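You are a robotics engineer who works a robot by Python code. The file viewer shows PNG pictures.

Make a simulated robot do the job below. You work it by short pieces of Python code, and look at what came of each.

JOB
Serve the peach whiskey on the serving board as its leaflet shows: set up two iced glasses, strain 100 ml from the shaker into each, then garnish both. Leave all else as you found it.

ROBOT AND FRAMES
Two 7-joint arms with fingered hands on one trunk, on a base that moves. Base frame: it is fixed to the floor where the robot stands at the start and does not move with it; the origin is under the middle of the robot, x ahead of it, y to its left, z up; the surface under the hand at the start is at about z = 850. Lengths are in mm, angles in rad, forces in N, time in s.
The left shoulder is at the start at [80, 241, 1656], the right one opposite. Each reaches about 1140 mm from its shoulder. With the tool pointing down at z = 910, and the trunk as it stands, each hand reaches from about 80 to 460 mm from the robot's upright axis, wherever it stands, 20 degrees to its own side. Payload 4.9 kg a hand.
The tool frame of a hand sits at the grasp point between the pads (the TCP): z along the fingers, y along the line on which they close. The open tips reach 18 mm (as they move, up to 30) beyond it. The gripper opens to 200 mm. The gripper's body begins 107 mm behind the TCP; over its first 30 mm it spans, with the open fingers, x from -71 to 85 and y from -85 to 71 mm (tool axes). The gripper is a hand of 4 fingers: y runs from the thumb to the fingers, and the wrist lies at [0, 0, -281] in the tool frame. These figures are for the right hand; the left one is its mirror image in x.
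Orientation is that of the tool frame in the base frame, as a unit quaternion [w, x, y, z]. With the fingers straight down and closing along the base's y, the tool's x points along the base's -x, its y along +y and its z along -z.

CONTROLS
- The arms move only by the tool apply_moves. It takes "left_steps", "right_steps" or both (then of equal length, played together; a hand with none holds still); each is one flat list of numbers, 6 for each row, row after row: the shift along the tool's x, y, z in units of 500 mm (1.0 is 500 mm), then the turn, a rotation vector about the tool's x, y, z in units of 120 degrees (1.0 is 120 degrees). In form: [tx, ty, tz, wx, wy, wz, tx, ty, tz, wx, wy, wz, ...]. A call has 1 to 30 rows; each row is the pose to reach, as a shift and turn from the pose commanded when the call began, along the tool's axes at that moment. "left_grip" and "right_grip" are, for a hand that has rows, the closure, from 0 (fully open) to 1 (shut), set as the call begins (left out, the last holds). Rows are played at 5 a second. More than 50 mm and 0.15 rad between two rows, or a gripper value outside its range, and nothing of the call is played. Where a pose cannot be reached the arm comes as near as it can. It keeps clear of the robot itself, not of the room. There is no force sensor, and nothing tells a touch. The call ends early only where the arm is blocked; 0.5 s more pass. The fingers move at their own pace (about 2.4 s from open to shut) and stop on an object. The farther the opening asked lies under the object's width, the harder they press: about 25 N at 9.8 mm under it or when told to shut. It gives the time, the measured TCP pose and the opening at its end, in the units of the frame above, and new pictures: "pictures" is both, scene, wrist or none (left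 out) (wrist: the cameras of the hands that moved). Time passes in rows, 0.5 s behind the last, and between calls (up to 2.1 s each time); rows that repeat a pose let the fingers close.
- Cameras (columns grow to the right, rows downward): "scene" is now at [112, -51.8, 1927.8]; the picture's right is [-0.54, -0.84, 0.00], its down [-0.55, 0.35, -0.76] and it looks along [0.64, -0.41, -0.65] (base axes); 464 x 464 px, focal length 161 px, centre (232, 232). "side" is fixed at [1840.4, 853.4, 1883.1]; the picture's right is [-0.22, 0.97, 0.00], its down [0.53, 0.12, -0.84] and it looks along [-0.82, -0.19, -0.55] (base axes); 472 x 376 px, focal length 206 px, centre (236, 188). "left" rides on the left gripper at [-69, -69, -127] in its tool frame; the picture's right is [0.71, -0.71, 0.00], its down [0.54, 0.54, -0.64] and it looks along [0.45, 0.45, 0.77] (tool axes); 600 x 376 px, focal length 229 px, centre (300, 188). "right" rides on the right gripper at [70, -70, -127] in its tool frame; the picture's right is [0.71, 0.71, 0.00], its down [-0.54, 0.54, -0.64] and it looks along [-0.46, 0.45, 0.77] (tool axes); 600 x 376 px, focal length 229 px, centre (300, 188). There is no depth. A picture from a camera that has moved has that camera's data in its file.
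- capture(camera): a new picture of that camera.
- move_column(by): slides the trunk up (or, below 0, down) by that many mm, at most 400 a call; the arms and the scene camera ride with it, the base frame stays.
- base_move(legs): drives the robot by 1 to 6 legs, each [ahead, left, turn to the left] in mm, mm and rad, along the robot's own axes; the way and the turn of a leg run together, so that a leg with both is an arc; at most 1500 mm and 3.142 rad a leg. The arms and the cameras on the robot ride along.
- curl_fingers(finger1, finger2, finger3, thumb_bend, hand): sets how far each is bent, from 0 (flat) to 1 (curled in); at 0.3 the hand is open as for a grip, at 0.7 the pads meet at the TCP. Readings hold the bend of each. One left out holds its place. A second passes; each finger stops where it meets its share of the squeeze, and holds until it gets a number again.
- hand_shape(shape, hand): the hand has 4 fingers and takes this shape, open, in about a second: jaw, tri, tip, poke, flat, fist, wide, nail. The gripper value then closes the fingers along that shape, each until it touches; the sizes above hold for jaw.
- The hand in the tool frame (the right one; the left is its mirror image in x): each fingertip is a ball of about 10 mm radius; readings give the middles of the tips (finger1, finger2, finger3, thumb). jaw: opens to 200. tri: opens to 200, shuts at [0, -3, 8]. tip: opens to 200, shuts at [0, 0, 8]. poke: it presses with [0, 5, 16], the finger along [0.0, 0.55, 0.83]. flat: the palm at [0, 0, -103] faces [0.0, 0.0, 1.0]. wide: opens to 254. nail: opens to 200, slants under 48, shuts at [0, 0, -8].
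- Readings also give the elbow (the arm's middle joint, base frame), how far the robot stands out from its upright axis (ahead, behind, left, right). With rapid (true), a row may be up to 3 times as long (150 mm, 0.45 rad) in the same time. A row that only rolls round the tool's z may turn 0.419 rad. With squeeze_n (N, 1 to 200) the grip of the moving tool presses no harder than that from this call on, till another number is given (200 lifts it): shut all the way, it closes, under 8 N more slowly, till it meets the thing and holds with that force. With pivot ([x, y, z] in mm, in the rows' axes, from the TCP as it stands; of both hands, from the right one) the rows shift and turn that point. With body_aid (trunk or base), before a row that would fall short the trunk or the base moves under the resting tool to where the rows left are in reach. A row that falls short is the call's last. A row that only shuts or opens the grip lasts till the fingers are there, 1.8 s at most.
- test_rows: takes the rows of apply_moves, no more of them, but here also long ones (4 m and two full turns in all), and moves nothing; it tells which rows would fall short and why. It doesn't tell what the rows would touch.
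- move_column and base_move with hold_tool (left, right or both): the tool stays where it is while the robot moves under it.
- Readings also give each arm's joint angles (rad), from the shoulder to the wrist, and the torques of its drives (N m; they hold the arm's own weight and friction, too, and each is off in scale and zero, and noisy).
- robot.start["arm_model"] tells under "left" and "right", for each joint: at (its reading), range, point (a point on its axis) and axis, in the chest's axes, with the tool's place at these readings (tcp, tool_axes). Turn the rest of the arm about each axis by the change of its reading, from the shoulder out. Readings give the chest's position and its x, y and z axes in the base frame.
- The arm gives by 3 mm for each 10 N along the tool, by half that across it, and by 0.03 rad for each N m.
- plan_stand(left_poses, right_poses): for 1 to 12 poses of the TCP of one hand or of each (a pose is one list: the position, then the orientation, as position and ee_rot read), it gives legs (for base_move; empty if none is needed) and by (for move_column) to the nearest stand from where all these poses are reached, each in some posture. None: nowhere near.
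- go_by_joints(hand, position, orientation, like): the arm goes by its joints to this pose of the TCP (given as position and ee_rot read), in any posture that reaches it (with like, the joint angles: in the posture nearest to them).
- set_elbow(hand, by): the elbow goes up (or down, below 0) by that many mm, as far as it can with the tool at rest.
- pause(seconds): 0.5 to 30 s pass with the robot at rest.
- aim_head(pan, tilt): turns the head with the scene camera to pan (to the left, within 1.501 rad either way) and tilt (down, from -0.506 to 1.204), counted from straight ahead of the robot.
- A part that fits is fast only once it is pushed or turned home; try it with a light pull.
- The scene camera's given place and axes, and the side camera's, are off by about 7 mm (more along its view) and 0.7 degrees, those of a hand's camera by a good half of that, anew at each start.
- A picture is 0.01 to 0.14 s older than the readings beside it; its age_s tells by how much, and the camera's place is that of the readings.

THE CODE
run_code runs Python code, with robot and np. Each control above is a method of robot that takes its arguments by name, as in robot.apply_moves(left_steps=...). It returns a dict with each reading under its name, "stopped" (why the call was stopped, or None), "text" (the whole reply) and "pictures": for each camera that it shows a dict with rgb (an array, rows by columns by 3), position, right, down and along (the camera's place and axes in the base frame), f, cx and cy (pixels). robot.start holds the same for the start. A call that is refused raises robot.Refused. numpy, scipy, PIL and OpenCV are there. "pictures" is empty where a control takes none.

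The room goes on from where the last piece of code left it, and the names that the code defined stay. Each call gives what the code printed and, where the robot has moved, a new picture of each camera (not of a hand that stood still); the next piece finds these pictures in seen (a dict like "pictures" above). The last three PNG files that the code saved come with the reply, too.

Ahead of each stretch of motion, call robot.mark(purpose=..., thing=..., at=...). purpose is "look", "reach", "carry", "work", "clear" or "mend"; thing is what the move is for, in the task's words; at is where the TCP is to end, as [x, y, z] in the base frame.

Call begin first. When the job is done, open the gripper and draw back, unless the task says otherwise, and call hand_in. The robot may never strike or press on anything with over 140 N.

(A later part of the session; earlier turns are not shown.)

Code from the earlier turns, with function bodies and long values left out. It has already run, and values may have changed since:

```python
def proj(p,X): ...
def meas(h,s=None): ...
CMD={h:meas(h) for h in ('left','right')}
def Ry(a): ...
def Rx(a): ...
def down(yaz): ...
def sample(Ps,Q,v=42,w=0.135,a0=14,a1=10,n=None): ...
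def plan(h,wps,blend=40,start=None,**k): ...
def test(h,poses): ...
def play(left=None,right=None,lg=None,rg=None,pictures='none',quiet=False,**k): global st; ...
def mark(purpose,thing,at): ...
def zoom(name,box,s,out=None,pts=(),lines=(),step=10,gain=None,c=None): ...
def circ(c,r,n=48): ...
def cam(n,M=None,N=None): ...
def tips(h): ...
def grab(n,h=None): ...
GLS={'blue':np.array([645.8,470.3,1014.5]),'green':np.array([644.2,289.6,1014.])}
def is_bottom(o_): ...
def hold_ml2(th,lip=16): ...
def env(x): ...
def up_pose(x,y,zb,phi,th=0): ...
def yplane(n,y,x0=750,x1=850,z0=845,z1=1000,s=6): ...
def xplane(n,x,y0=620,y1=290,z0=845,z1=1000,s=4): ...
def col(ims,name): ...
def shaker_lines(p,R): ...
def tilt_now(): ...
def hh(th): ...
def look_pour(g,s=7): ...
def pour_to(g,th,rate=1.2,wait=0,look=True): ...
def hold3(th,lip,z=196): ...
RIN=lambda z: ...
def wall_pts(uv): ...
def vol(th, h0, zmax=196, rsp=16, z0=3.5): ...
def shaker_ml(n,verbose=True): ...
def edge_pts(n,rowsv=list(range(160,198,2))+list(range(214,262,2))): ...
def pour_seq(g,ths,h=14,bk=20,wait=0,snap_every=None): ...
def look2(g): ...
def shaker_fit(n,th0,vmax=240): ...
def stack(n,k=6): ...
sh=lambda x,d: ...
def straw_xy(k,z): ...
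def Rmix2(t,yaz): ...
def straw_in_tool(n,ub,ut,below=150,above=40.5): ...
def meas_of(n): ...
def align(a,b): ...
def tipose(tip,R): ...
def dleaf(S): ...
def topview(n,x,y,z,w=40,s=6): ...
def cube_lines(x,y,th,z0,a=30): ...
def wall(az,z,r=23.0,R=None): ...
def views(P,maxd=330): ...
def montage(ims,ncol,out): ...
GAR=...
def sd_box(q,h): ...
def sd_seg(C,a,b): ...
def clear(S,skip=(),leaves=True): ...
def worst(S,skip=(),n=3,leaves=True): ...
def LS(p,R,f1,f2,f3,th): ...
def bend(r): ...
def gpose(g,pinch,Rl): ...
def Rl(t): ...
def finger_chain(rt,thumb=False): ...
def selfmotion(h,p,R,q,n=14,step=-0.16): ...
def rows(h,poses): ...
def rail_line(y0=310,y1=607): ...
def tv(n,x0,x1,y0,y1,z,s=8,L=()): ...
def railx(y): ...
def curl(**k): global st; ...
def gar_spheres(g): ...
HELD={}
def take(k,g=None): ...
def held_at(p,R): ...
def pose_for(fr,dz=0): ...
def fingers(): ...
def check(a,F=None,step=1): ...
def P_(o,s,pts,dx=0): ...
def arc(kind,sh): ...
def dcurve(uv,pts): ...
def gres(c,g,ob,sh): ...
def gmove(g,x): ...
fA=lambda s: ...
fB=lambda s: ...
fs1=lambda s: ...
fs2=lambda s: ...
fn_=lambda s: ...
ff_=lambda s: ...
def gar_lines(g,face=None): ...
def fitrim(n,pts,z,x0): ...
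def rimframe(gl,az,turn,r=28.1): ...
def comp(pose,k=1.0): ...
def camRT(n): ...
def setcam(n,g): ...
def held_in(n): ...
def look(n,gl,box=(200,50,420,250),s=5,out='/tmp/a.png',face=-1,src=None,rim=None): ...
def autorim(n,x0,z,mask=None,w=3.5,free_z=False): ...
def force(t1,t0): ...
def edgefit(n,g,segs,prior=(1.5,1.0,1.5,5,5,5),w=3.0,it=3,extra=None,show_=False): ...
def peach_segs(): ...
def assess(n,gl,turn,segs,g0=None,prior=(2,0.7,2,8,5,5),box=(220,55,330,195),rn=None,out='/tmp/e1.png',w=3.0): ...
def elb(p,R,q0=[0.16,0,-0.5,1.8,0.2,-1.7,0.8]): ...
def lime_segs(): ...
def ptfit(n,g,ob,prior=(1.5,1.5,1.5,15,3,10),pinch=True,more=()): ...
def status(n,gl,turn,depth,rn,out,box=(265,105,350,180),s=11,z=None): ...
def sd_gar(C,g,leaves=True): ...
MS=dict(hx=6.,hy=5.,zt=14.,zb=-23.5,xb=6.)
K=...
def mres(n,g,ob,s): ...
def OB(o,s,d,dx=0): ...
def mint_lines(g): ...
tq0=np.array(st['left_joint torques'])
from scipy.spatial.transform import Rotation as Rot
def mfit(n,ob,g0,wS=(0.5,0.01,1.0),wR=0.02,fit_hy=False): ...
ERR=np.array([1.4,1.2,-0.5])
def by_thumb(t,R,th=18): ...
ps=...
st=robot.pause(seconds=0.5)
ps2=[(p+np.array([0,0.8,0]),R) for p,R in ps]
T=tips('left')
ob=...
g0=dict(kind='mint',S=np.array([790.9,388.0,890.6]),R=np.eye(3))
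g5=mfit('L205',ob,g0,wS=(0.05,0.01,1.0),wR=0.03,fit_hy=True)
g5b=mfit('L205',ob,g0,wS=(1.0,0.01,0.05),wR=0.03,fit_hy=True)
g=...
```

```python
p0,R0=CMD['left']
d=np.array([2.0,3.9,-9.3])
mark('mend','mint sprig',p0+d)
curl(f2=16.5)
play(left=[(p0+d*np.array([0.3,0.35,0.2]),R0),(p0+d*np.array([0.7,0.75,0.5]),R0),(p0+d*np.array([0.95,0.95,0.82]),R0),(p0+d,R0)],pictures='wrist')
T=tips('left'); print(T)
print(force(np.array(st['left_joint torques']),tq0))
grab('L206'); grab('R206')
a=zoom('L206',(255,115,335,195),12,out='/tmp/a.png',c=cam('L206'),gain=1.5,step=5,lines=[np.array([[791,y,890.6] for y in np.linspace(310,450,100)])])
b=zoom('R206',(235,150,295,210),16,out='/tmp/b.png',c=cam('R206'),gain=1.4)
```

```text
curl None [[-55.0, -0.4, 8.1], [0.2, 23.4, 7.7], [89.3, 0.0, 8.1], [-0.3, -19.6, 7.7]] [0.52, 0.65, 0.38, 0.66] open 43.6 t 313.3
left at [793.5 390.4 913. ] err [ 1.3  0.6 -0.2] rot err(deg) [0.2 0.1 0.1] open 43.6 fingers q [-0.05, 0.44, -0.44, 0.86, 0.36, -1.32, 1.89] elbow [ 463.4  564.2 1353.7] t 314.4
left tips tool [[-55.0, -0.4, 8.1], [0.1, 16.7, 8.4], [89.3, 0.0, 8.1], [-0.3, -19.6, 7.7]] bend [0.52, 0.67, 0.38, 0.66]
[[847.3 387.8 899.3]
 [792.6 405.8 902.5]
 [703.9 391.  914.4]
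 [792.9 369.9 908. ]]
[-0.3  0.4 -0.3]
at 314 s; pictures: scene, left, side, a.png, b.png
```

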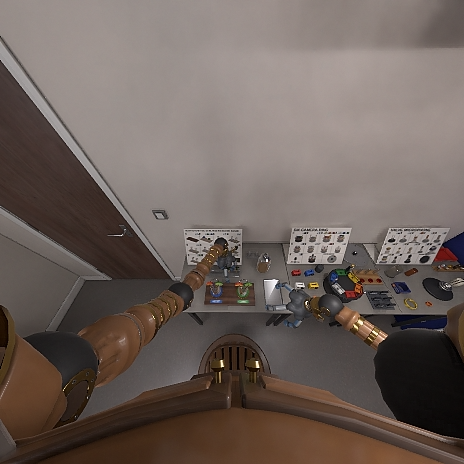

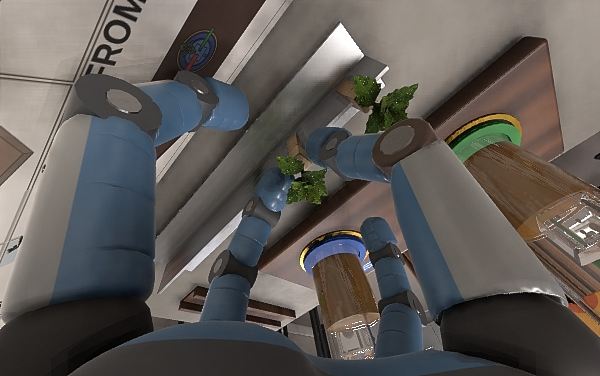

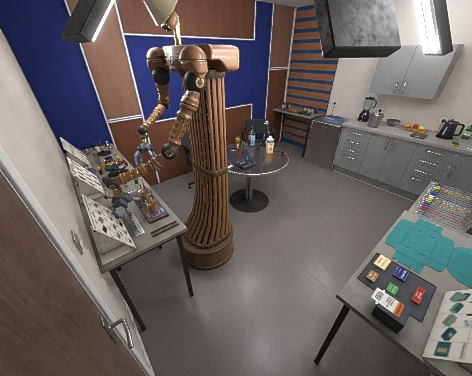

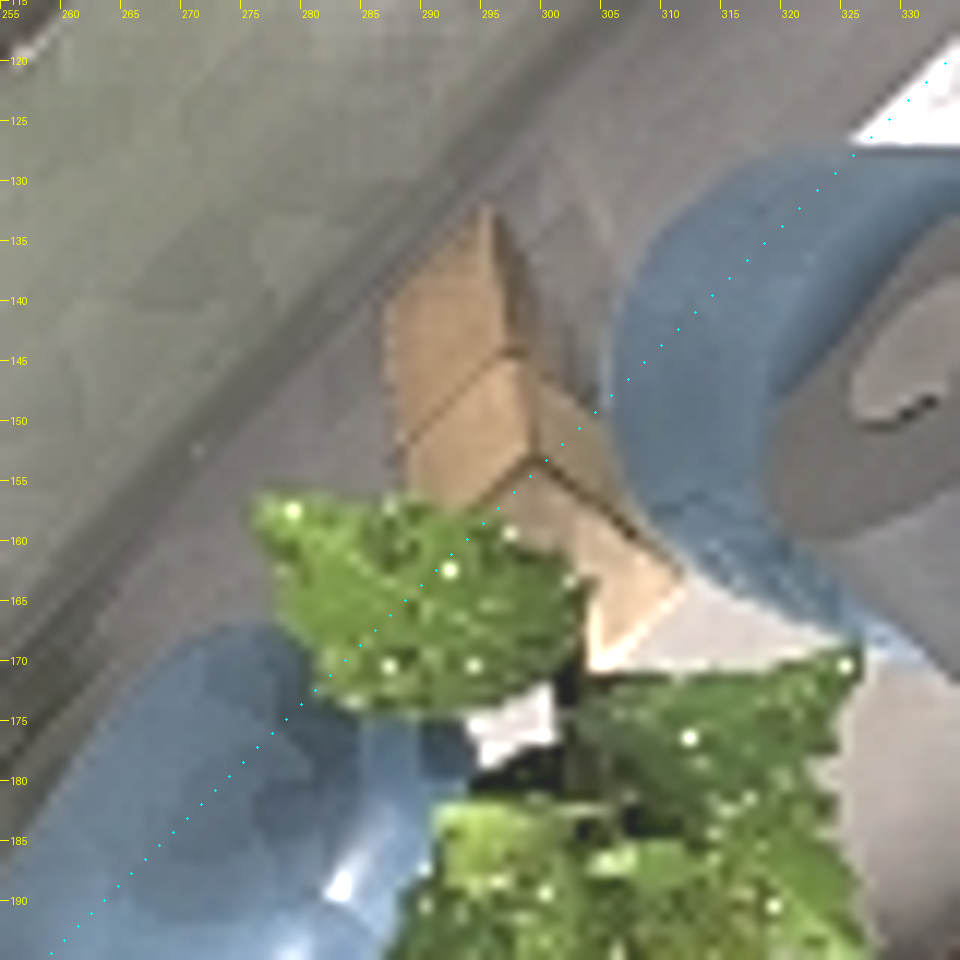

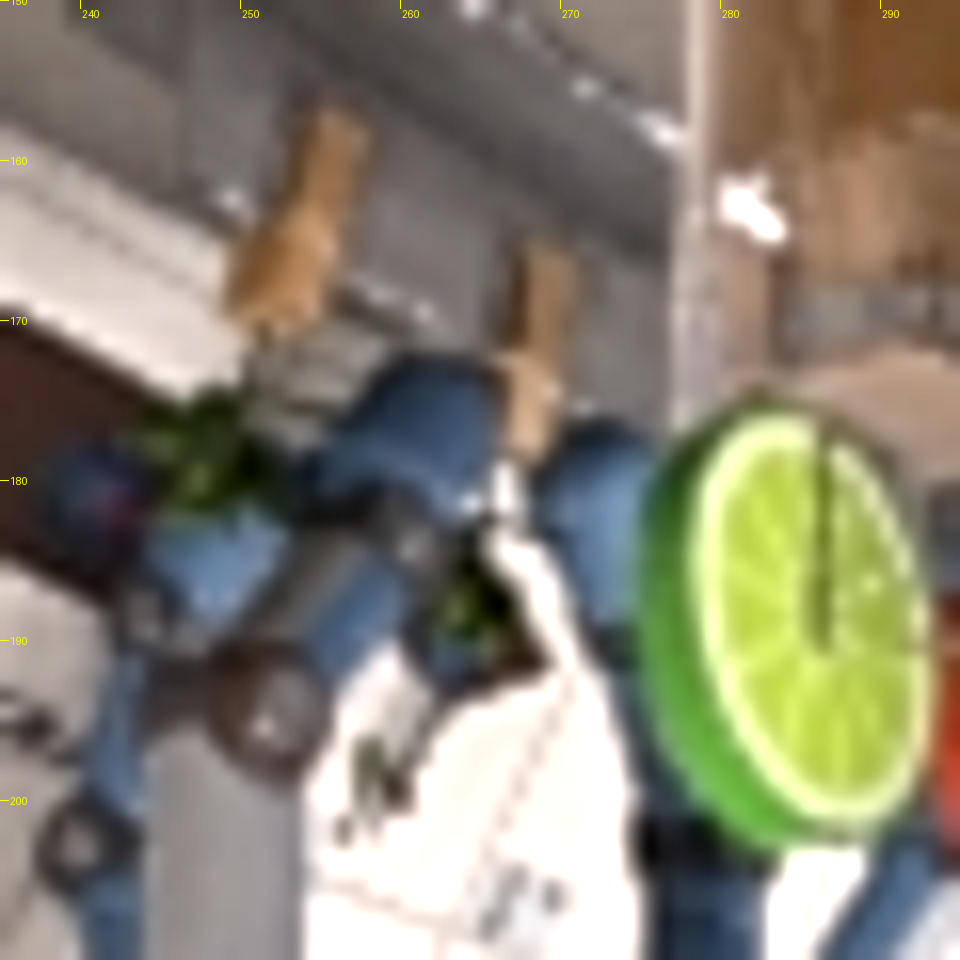

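```python
ob={'bm':(296,131.5),'bp':(287,140.3),'om':(298.3,143.7),'op':(288.5,152.3),'tm':(299.6,153),'fm':(312.2,163.3),'fp':(304.7,171)}
g0=dict(kind='mint',S=np.array([790.9,386.0,890.6]),R=np.eye(3))
g6=mfit('L206',ob,g0,wS=(0.05,0.01,1.0),wR=0.03,fit_hy=True)
g6b=mfit('L206',ob,g0,wS=(1.0,0.01,0.05),wR=0.03,fit_hy=True)
p,R=meas('left')
for g in (g6,g6b):
    for s in (-1,1):
        q=g['S']+g['R']@np.array([0,s*4.5,14.0]); print(np.round(q,1), np.round(R.T@(q-p),1))
```

```text
L206 S [791.7 386.3 890.6] rot [-1.   5.7  1.6] hy 4.5 res [-0.9  0.2  0.5 -0.3 -0.2 -0.1  1.2  0.2  0.1 -0.1  0.4 -0.5 -1.1  0.6]
L206 S [791.  386.7 889.4] rot [-1.2  5.4  1.7] hy 4.55 res [-0.9  0.2  0.5 -0.3 -0.2 -0.   1.3  0.2  0.2 -0.   0.3 -0.5 -1.1  0.5]
[793.2 382.1 904.6] [-0.7 -7.1  9.4]
[792.9 391.1 904.5] [-0.3  1.9  8.4]
[792.5 382.5 903.4] [-0.1 -6.5 10.6]
[792.2 391.5 903.3] [0.3 2.4 9.6]
at 314 s; pictures: none, as the robot has not moved
```

```python
mark('reach','mint sprig',CMD['left'][0])
curl(f2=10,th=14.2)
T=tips('left')
print(force(np.array(st['left_joint torques']),tq0))
grab('L207')
a=zoom('L207',(255,115,335,195),12,out='/tmp/a.png',c=cam('L207'),gain=1.5,step=5)
```

```text
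curl None [[-55.0, -0.4, 8.1], [-0.8, 12.2, 7.5], [89.3, 0.0, 8.1], [-0.2, -15.1, 9.4]] [0.52, 0.69, 0.38, 0.68] open 41.9 t 315.7
left tips tool [[-55.0, -0.4, 8.1], [-0.8, 12.2, 7.5], [89.3, 0.0, 8.1], [-0.2, -15.1, 9.4]] bend [0.52, 0.69, 0.38, 0.68]
[-0.1  0.7 -0.7]
at 316 s; pictures: scene, side, a.png
```

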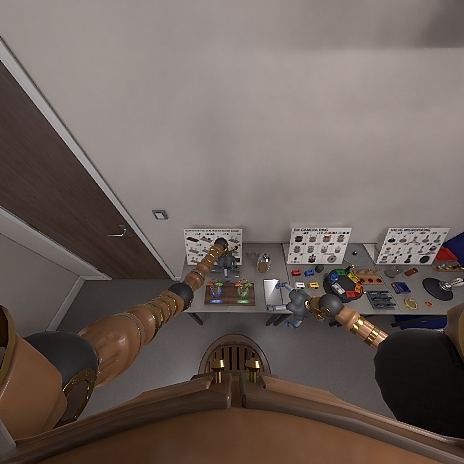

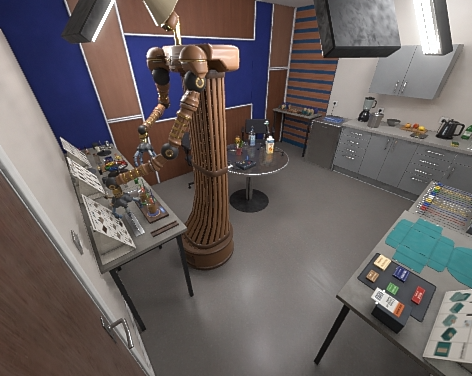

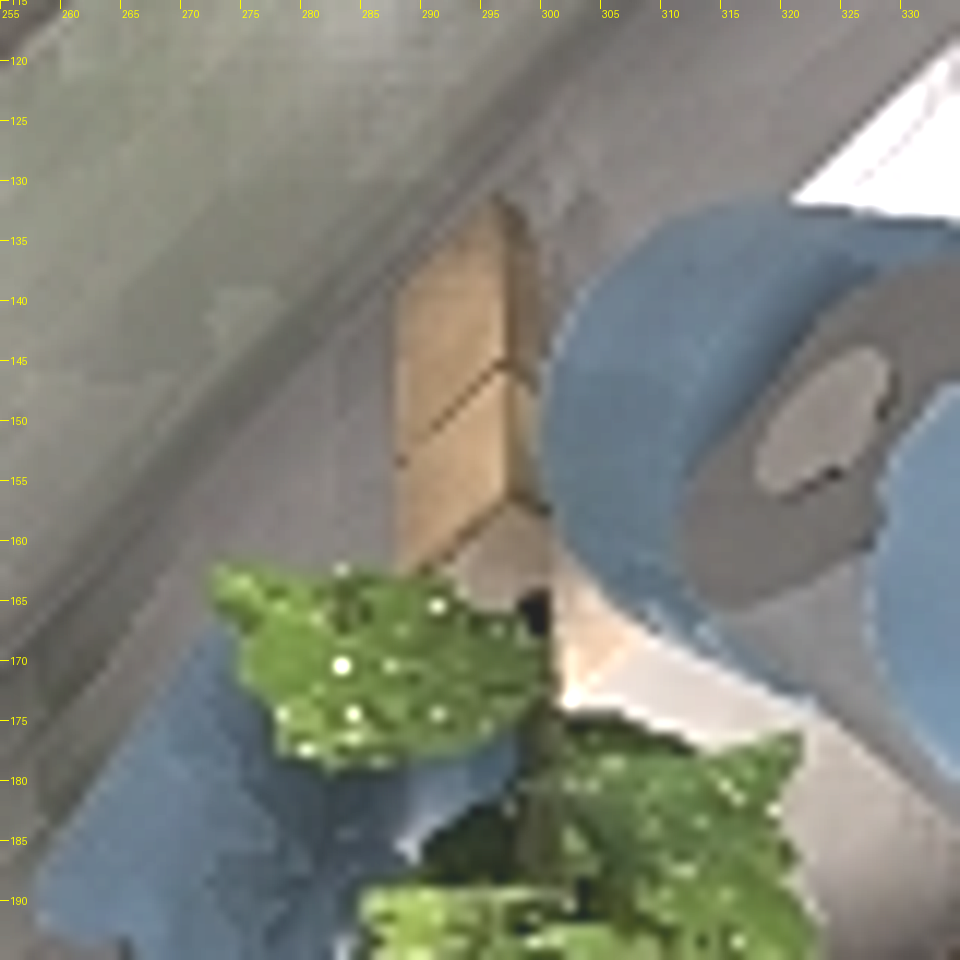

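```python
p0,R0=CMD['left']
ps=[(p0+np.array([0.0,0,0.5]),R0),(p0+np.array([0.2,0,3]),R0),(p0+np.array([0.6,0.3,9]),R0),(p0+np.array([1.2,0.8,18]),R0),(p0+np.array([1.5,1.5,30]),R0),(p0+np.array([1.0,3,44]),R0),(p0+np.array([0,5,55]),R0),(p0+np.array([-0.5,6,60]),R0)]
mark('carry','mint sprig',ps[-1][0])
play(left=ps,pictures='wrist')
T=tips('left')
print(force(np.array(st['left_joint torques']),tq0))
grab('L208'); grab('R208')
a=zoom('L208',(255,115,335,195),12,out='/tmp/a.png',c=cam('L208'),gain=1.5,step=5)
b=zoom('R208',(235,150,305,220),14,out='/tmp/b.png',c=cam('R208'),gain=1.4)
```

```text
left at [793.9 396.2 974.4] err [2.2 0.5 1.2] rot err(deg) [0.2 0.  0.1] open 42.0 fingers q [0.0, 0.38, -0.43, 1.1, 0.32, -1.5, 1.91] elbow [ 439.4  579.5 1336.7] t 317.8
left tips tool [[-55.0, -0.4, 8.1], [-0.8, 12.2, 7.5], [89.3, 0.0, 8.1], [-0.2, -15.1, 9.4]] bend [0.52, 0.69, 0.38, 0.68]
[ 1.3  0.8 -1.7]
at 318 s; pictures: scene, left, side, a.png, b.png
```

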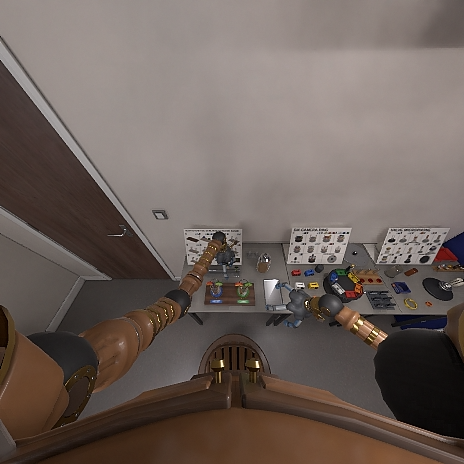

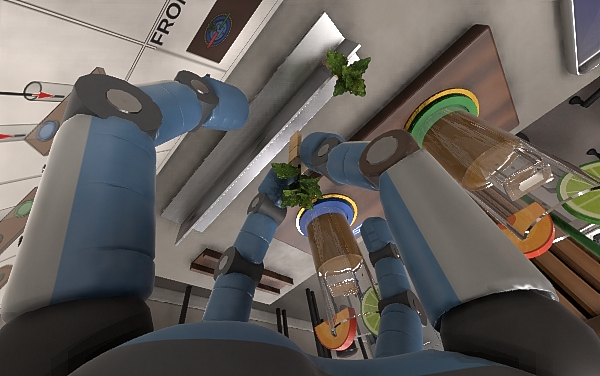

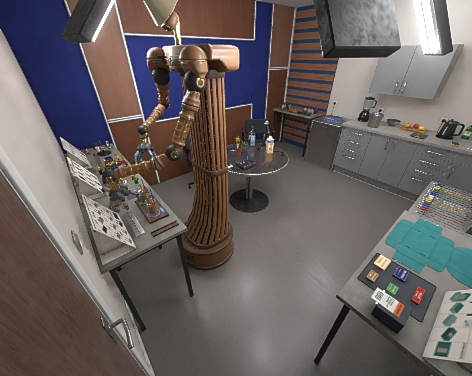

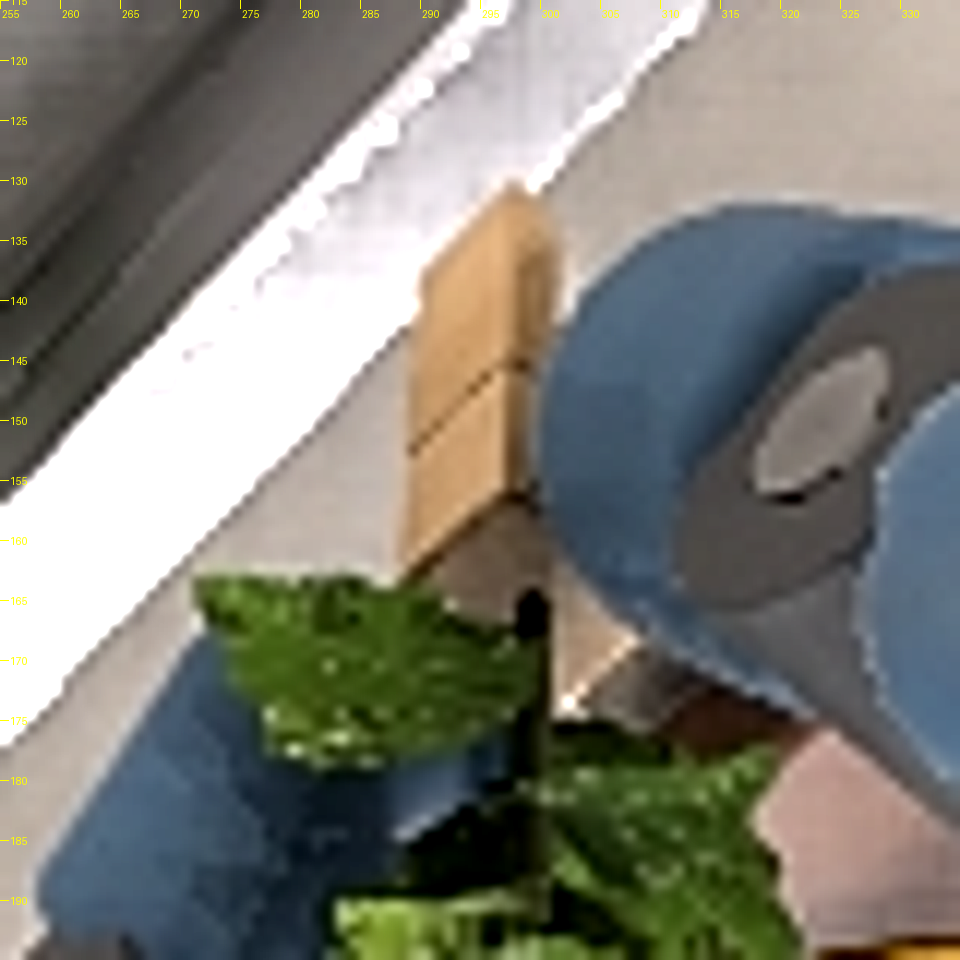

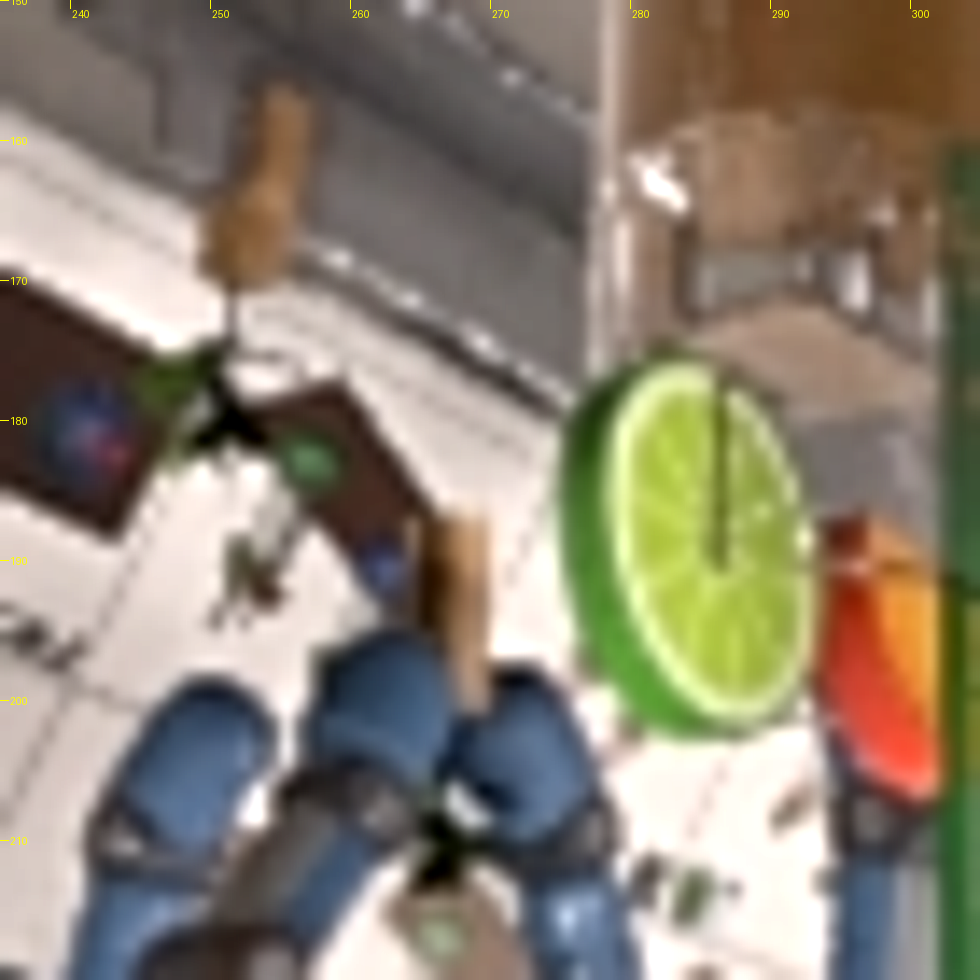

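```python
ob={'bm':(298,129.8),'bp':(290,138),'om':(297.7,145),'op':(288.7,153),'tm':(297.7,156),'tp':(288.3,164),'fp':(302.3,174.7),'st':(299.3,166)}
p,R=meas('left')
top=p+R@np.array([-0.2,-0.8,9.3])
g0=dict(kind='mint',S=top-np.array([1.2,2,14]),R=Rx(-8)@Ry(5))
MS['hy']=4.5
g8=mfit('L208',ob,g0,wS=(0.02,0.02,0.7),wR=0.02,fit_hy=True)
print('top in tool',R.T@(g8['S']+g8['R']@np.array([0,0,14.07])-p))
print('R in tool',np.round(R.T@g8['R'],3))
b=zoom('R208',(250,175,290,220),22,out='/tmp/b.png',c=cam('R208'),gain=1.2,lines=mint_lines(g8),step=5)
a=zoom('L208',(270,120,325,195),13,out='/tmp/a.png',c=cam('L208'),gain=1.3,step=5,lines=mint_lines(g8))
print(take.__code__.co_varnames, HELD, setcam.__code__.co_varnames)
print(rimframe('blue',0,0))
```

```text
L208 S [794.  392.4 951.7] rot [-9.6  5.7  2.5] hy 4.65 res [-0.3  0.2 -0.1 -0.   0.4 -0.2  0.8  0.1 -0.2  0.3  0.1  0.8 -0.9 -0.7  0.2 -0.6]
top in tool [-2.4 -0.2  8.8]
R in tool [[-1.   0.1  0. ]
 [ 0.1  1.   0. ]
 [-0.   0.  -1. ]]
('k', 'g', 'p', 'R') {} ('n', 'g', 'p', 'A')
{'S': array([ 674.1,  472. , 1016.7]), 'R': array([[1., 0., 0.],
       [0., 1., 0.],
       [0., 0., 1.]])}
at 318 s; pictures: b.png, a.png
```

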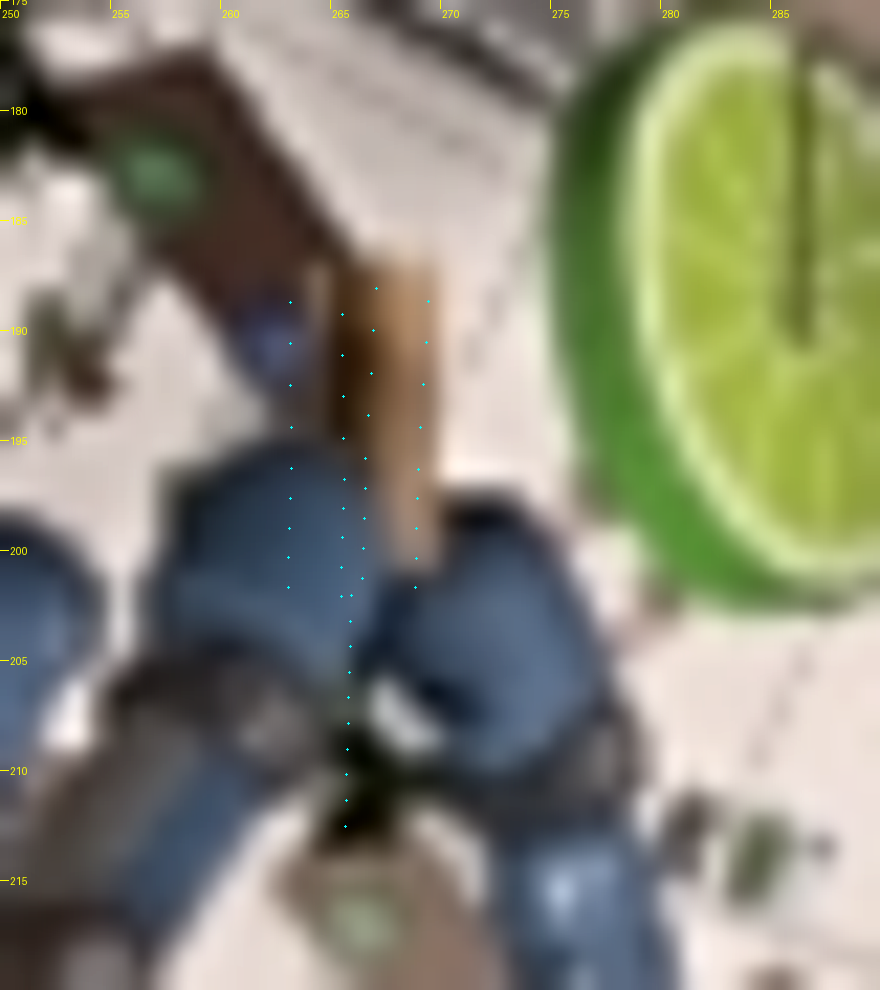

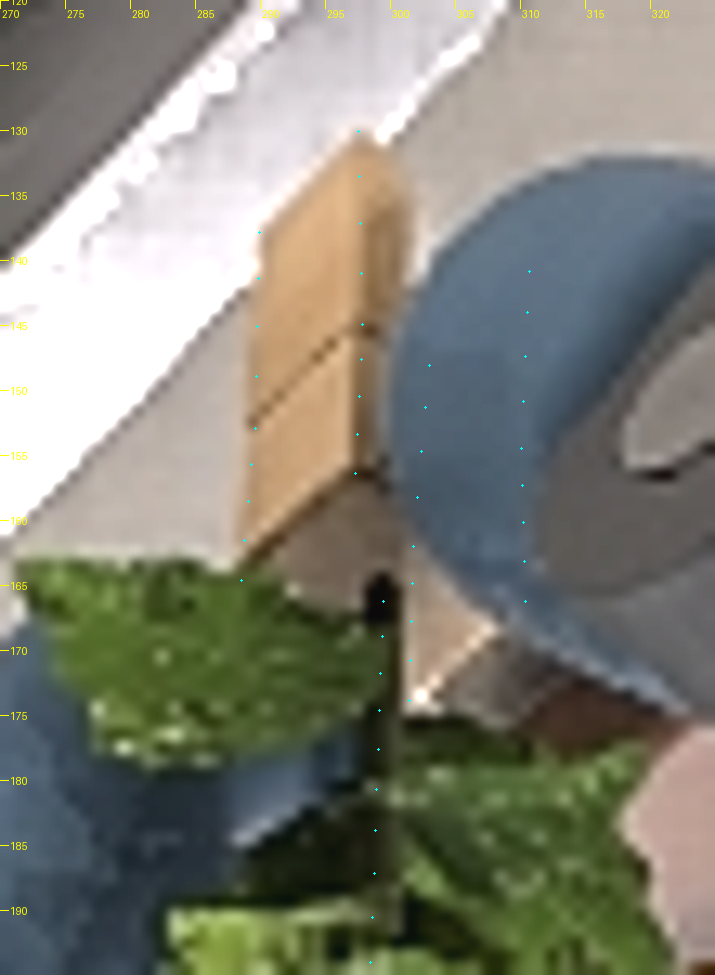

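```python
p,R=meas('left')
c=cam('L208'); ray=(g8['S']+g8['R']@np.array([0,0,7])-c['position']); ray/=np.linalg.norm(ray)
g8b=dict(g8); g8b['S']=g8['S']+ray*1.0
GAR['mint1']=dict(g8b); GAR['mint2']['R']=Ry(4.5); GAR['mint2']['S']=np.array([791,333.0,890.6])
take('mint1',g8b); setcam('L208',g8b)
print(HELD)
fr=rimframe('blue',0,0)
fr2=dict(fr); fr2['R']=Ry(1.5)@fr['R']
ph,Rh=pose_for(fr2,27)
print(np.round(ph,1),np.round(np.degrees(Rot.from_matrix(Rh@down(90).T).as_rotvec()),1))
p0,R0=CMD['left']
def slerp(Ra,Rb,t): return Rot.from_rotvec(t*Rot.from_matrix(Rb@Ra.T).as_rotvec()).as_matrix()@Ra
phc=ph-ERR
wps=[(np.array([790,412,1050.]),slerp(R0,Rh,0.3)),(np.array([760,445,1105.]),slerp(R0,Rh,0.6)),(phc+np.array([8,-2,42]),Rh),(phc,Rh)]
a=plan('left',wps,blend=30)
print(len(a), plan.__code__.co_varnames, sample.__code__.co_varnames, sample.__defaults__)
print(test('left',a)['text'][:200])
check(a,(55,12.2,89.3,15.1))
for dz in (27,12,0,-1.5):
    q,Rq=pose_for(fr2,dz); print(dz,end=' '); worst(LS(q,Rq,55,12.2,89.3,15.1),(),5)
q,Rq=pose_for(fr2,0); worst(LS(q,Rq,55,25,89.3,25),(),5)
print(elb(q,Rq))
```

```text
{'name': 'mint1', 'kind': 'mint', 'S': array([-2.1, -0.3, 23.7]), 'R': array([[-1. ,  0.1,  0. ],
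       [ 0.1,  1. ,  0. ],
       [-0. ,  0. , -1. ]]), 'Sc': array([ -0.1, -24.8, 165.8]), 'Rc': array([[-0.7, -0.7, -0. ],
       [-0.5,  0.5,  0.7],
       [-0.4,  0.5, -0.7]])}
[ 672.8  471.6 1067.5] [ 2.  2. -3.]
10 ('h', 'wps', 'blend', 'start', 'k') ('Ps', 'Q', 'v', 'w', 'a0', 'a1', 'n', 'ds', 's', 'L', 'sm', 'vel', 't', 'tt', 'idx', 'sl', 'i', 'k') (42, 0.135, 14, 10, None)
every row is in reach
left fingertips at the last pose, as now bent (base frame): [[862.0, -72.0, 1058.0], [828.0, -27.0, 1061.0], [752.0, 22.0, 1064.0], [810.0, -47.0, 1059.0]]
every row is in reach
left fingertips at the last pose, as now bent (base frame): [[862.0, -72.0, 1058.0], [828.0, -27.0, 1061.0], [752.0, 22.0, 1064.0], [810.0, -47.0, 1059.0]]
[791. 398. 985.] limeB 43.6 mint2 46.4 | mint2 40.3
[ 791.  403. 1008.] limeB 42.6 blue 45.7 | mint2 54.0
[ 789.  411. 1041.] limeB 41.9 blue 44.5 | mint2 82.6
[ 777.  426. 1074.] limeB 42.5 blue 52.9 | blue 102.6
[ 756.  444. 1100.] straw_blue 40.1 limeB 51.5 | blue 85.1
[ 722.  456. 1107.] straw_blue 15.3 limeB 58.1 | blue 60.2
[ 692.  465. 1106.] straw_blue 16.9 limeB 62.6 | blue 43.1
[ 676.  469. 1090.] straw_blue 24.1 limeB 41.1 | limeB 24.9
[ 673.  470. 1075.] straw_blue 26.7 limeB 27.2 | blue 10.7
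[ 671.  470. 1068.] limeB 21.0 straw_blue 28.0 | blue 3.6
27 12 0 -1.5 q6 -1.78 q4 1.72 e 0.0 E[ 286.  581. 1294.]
at 318 s; pictures: scene, side
```

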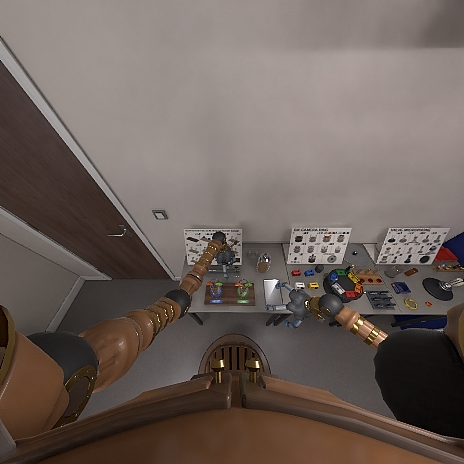

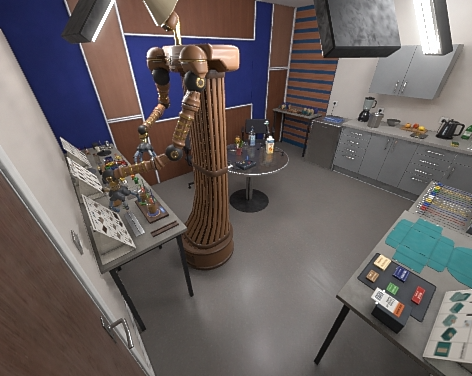

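```python
for dz in (12,0,-1.5):
    q,Rq=pose_for(fr2,dz); print(dz,worst(LS(q,Rq,55,12.2,89.3,15.1),(),5))
q,Rq=pose_for(fr2,0); print(worst(LS(q,Rq,55,25,89.3,25),(),5))
wps=[(np.array([790,412,1052.]),slerp(R0,Rh,0.3)),(np.array([760,445,1109.]),slerp(R0,Rh,0.6)),(phc+np.array([8,-2,46]),Rh),(phc+np.array([0,0,1]),Rh)]
a=plan('left',wps,blend=30,v=36)
mark('carry','mint sprig',a[-1][0])
play(left=a,pictures='wrist')
T=tips('left'); tqh=np.array(st['left_joint torques'])
grab('L209'); grab('R209')
gh=held_in('L209'); print(gh['S'],np.round(np.degrees(Rot.from_matrix(gh['R']).as_rotvec()),1))
gx,gy,gz=GLS['blue']
L=mint_lines(gh)+[circ(np.array([gx,gy,gz]),29.6) if False else np.array([[gx+r_*np.cos(t),gy+r_*np.sin(t),gz] for t in np.linspace(0,2*np.pi,120) for r_ in (27,29.6)])]
a_=zoom('L209',(255,95,355,195),11,out='/tmp/a.png',c=cam('L209'),gain=1.3,step=5,lines=L)
b=zoom('R209',(295,185,365,255),14,out='/tmp/b.png',c=cam('R209'),gain=1.2,lines=L)
```

```text
12 limeB 13.7 blue 16.8 peachB 19.8 straw_blue 26.6 peachG 101.4
0 blue 4.8 limeB 11.8 peachB 13.4 straw_blue 25.1 peachG 93.5
-1.5 blue 3.3 limeB 11.8 peachB 12.9 straw_blue 24.7 peachG 92.5
blue 5.6 limeB 11.3 peachB 12.9 straw_blue 25.1 peachG 89.0
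left at [ 672.4  469.4 1070. ] err [ 1.  -0.9  1. ] rot err(deg) [0.2 0.1 0.4] open 42.0 fingers q [0.13, 0.02, -0.43, 1.79, -0.02, -1.85, 1.81] elbow [ 285.7  579.9 1296.7] t 320.2
left tips tool [[-55.0, -0.4, 8.1], [-0.8, 12.2, 7.5], [89.3, 0.0, 8.1], [-0.2, -15.1, 9.4]] bend [0.52, 0.69, 0.38, 0.68]
[ 673.4  471.1 1047.2] [0.3 1.7 0.4]
at 320 s; pictures: scene, left, side, a.png, b.png
```

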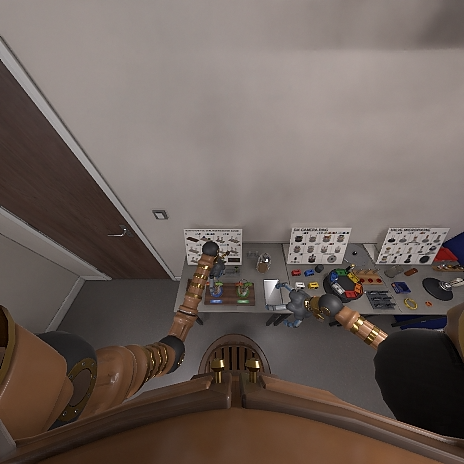

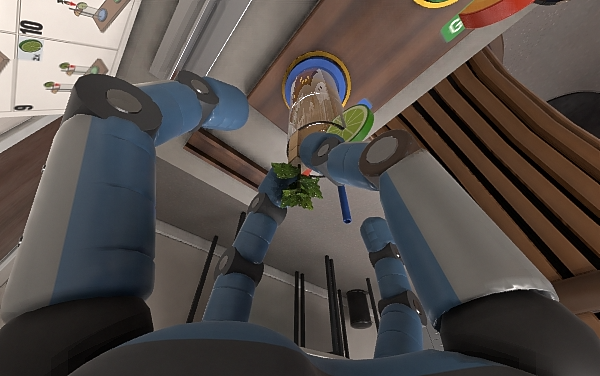

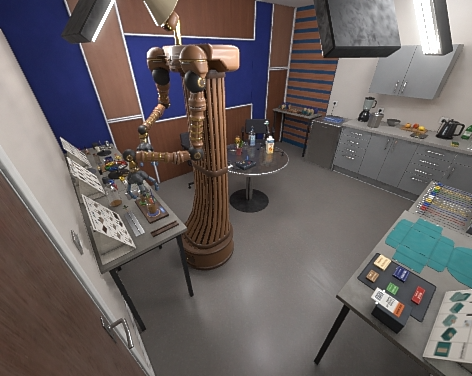

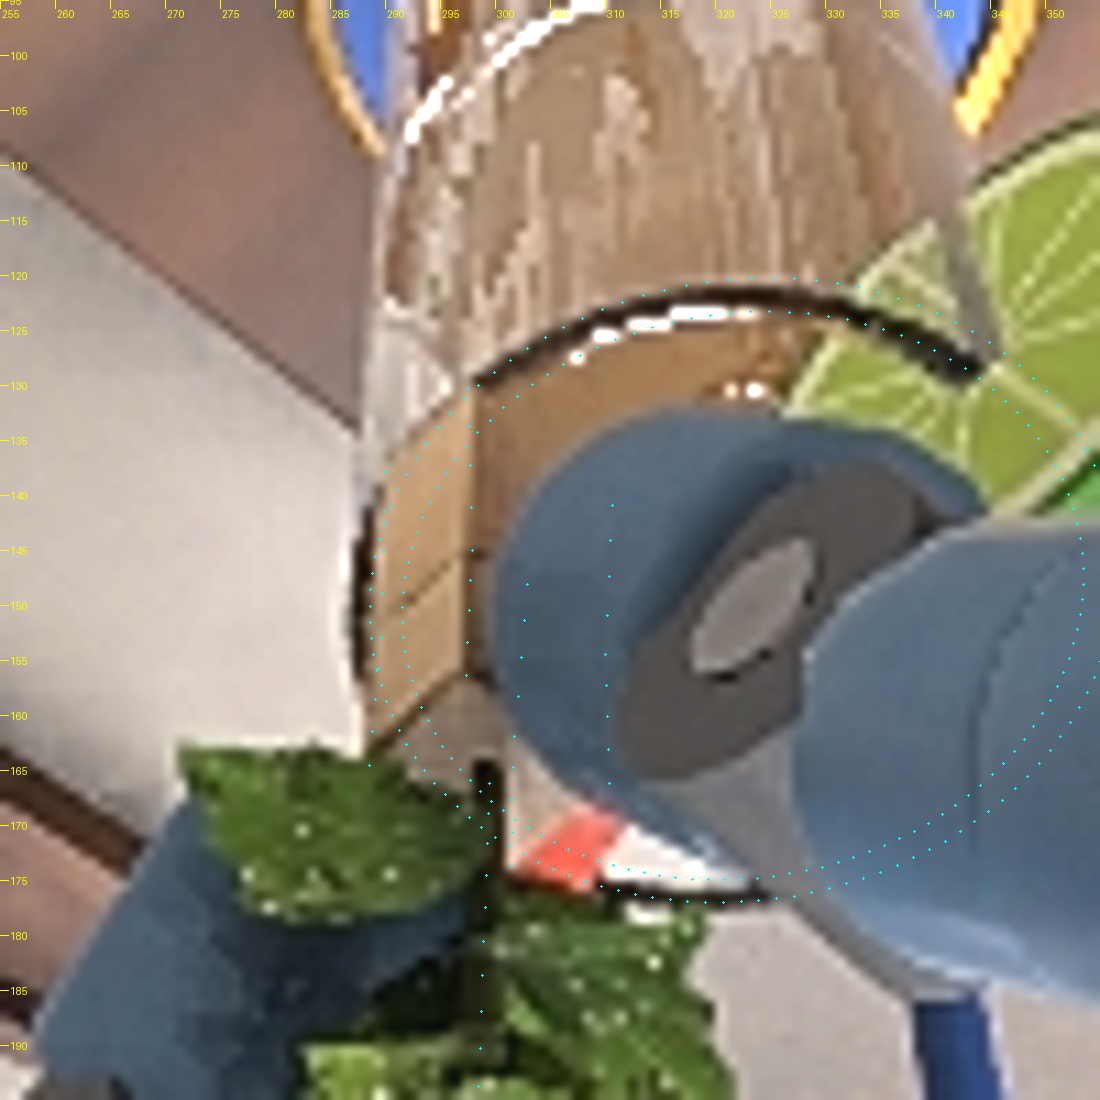

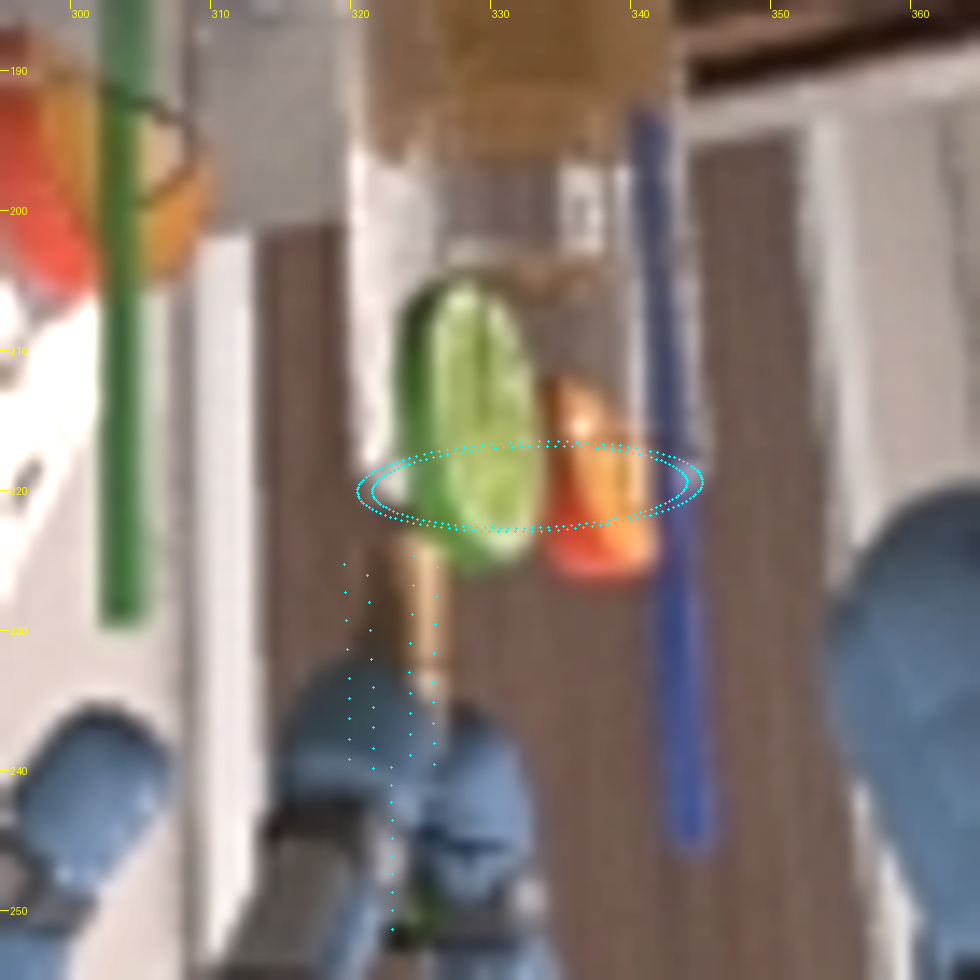

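```python
r1=autorim('L209',np.array([gx,gy]),gz); print(r1)
r2=autorim('L209',np.array([gx,gy]),gz,free_z=True); print(r2)
b=zoom('R209',(310,210,340,245),28,out='/tmp/b.png',c=cam('R209'),gain=1.6,step=5)
for k in ('bm','bp','om','op'):
    for sx in (1,-1):
        q=gh['S']+gh['R']@(K[k](MS)*np.array([sx,1,1])); print(k,sx,np.round(np.ravel(proj(cam('R209'),q)),1),np.round(q,1))
print(np.round(np.ravel(proj(cam('R209'),T[3])),1),np.round(np.ravel(proj(cam('R209'),T[1])),1))
print(np.round(cam('R209')['position'],1))
```

```text
(array([ 647. ,  473.7, 1016.7,   28.6]), 37, np.float64(0.2843295659573054))
(array([ 647.6,  473.2, 1017.8,   28.4]), 38, np.float64(0.29200888887350673))
bm 1 [319.6 225.3] [ 679.7  466.8 1026.8]
bm -1 [324.6 224.8] [ 665.9  466.7 1027.2]
bp 1 [321.3 226.1] [ 679.6  475.8 1026.9]
bp -1 [326.2 225.5] [ 665.9  475.7 1027.3]
om 1 [319.9 233.4] [ 679.3  466.7 1047. ]
om -1 [324.3 233.1] [ 667.5  466.6 1047.3]
op 1 [321.7 234.1] [ 679.2  475.6 1047. ]
op -1 [326.  233.7] [ 667.5  475.6 1047.4]
[320.7 237.7] [325.1 240.8]
[ 424.3  -28.2 1163.5]
at 320 s; pictures: b.png
```

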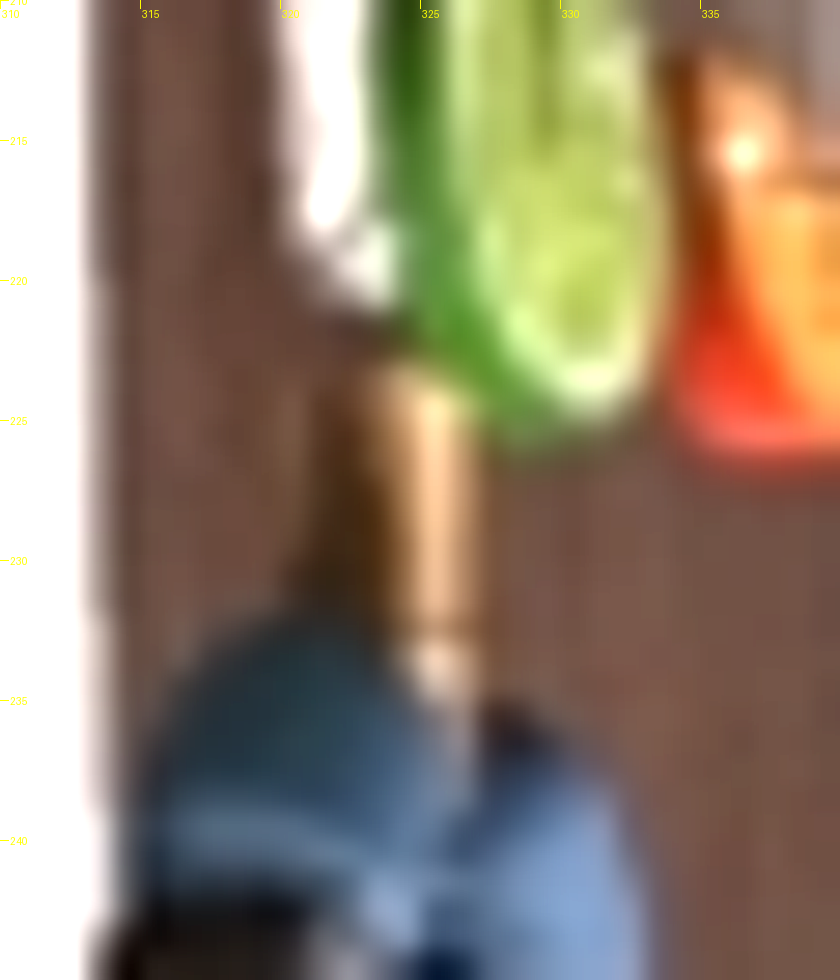

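```python
p0,R0=CMD['left']
ds=[(1.4,1.2,-1.0),(2.4,2.0,-3.5),(2.5,2.0,-8),(2.6,2.0,-13),(2.7,2.0,-17)]
mark('carry','mint sprig',p0+np.array(ds[-1]))
play(left=[(p0+np.array(d),R0) for d in ds],pictures='wrist')
T=tips('left'); print(force(np.array(st['left_joint torques']),tqh))
grab('L210'); grab('R210')
gh=held_in('L210'); print(gh['S'],np.round(np.degrees(Rot.from_matrix(gh['R']).as_rotvec()),1))
r1=autorim('L210',np.array([gx,gy]),gz); print(r1)
r2=autorim('L210',np.array([gx,gy]),gz,free_z=True); print(r2)
def rimL(x,y,z): return [np.array([[x+r_*np.cos(t),y+r_*np.sin(t),z] for t in np.linspace(0,2*np.pi,120) for r_ in (27,29.6)])]
a_=zoom('L210',(265,110,355,200),12,out='/tmp/a.png',c=cam('L210'),gain=1.3,step=5,lines=mint_lines(gh)+rimL(*r1[0][:3]))
b=zoom('R210',(310,205,340,240),28,out='/tmp/b.png',c=cam('R210'),gain=1.6,step=5)
```

```text
left at [ 676.3  472.8 1052.2] err [2.2 0.5 0.2] rot err(deg) [0.2 0.1 0.4] open 42.0 fingers q [0.13, 0.02, -0.43, 1.75, -0.02, -1.81, 1.81] elbow [ 287.5  578.5 1295.6] t 321.4
left tips tool [[-55.0, -0.4, 8.1], [-0.8, 12.2, 7.5], [89.3, 0.0, 8.1], [-0.2, -15.1, 9.4]] bend [0.52, 0.69, 0.38, 0.68]
[-0.3  0.7 -0.1]
[ 676.5  472.  1029.2] [0.2 1.8 0.4]
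(array([ 647.5,  472.2, 1016.7,   28.5]), 22, np.float64(0.9476460587396058))
(array([ 648.2,  471.9, 1017.6,   28.4]), 21, np.float64(0.9289987345112762))
at 321 s; pictures: scene, left, side, a.png, b.png
```

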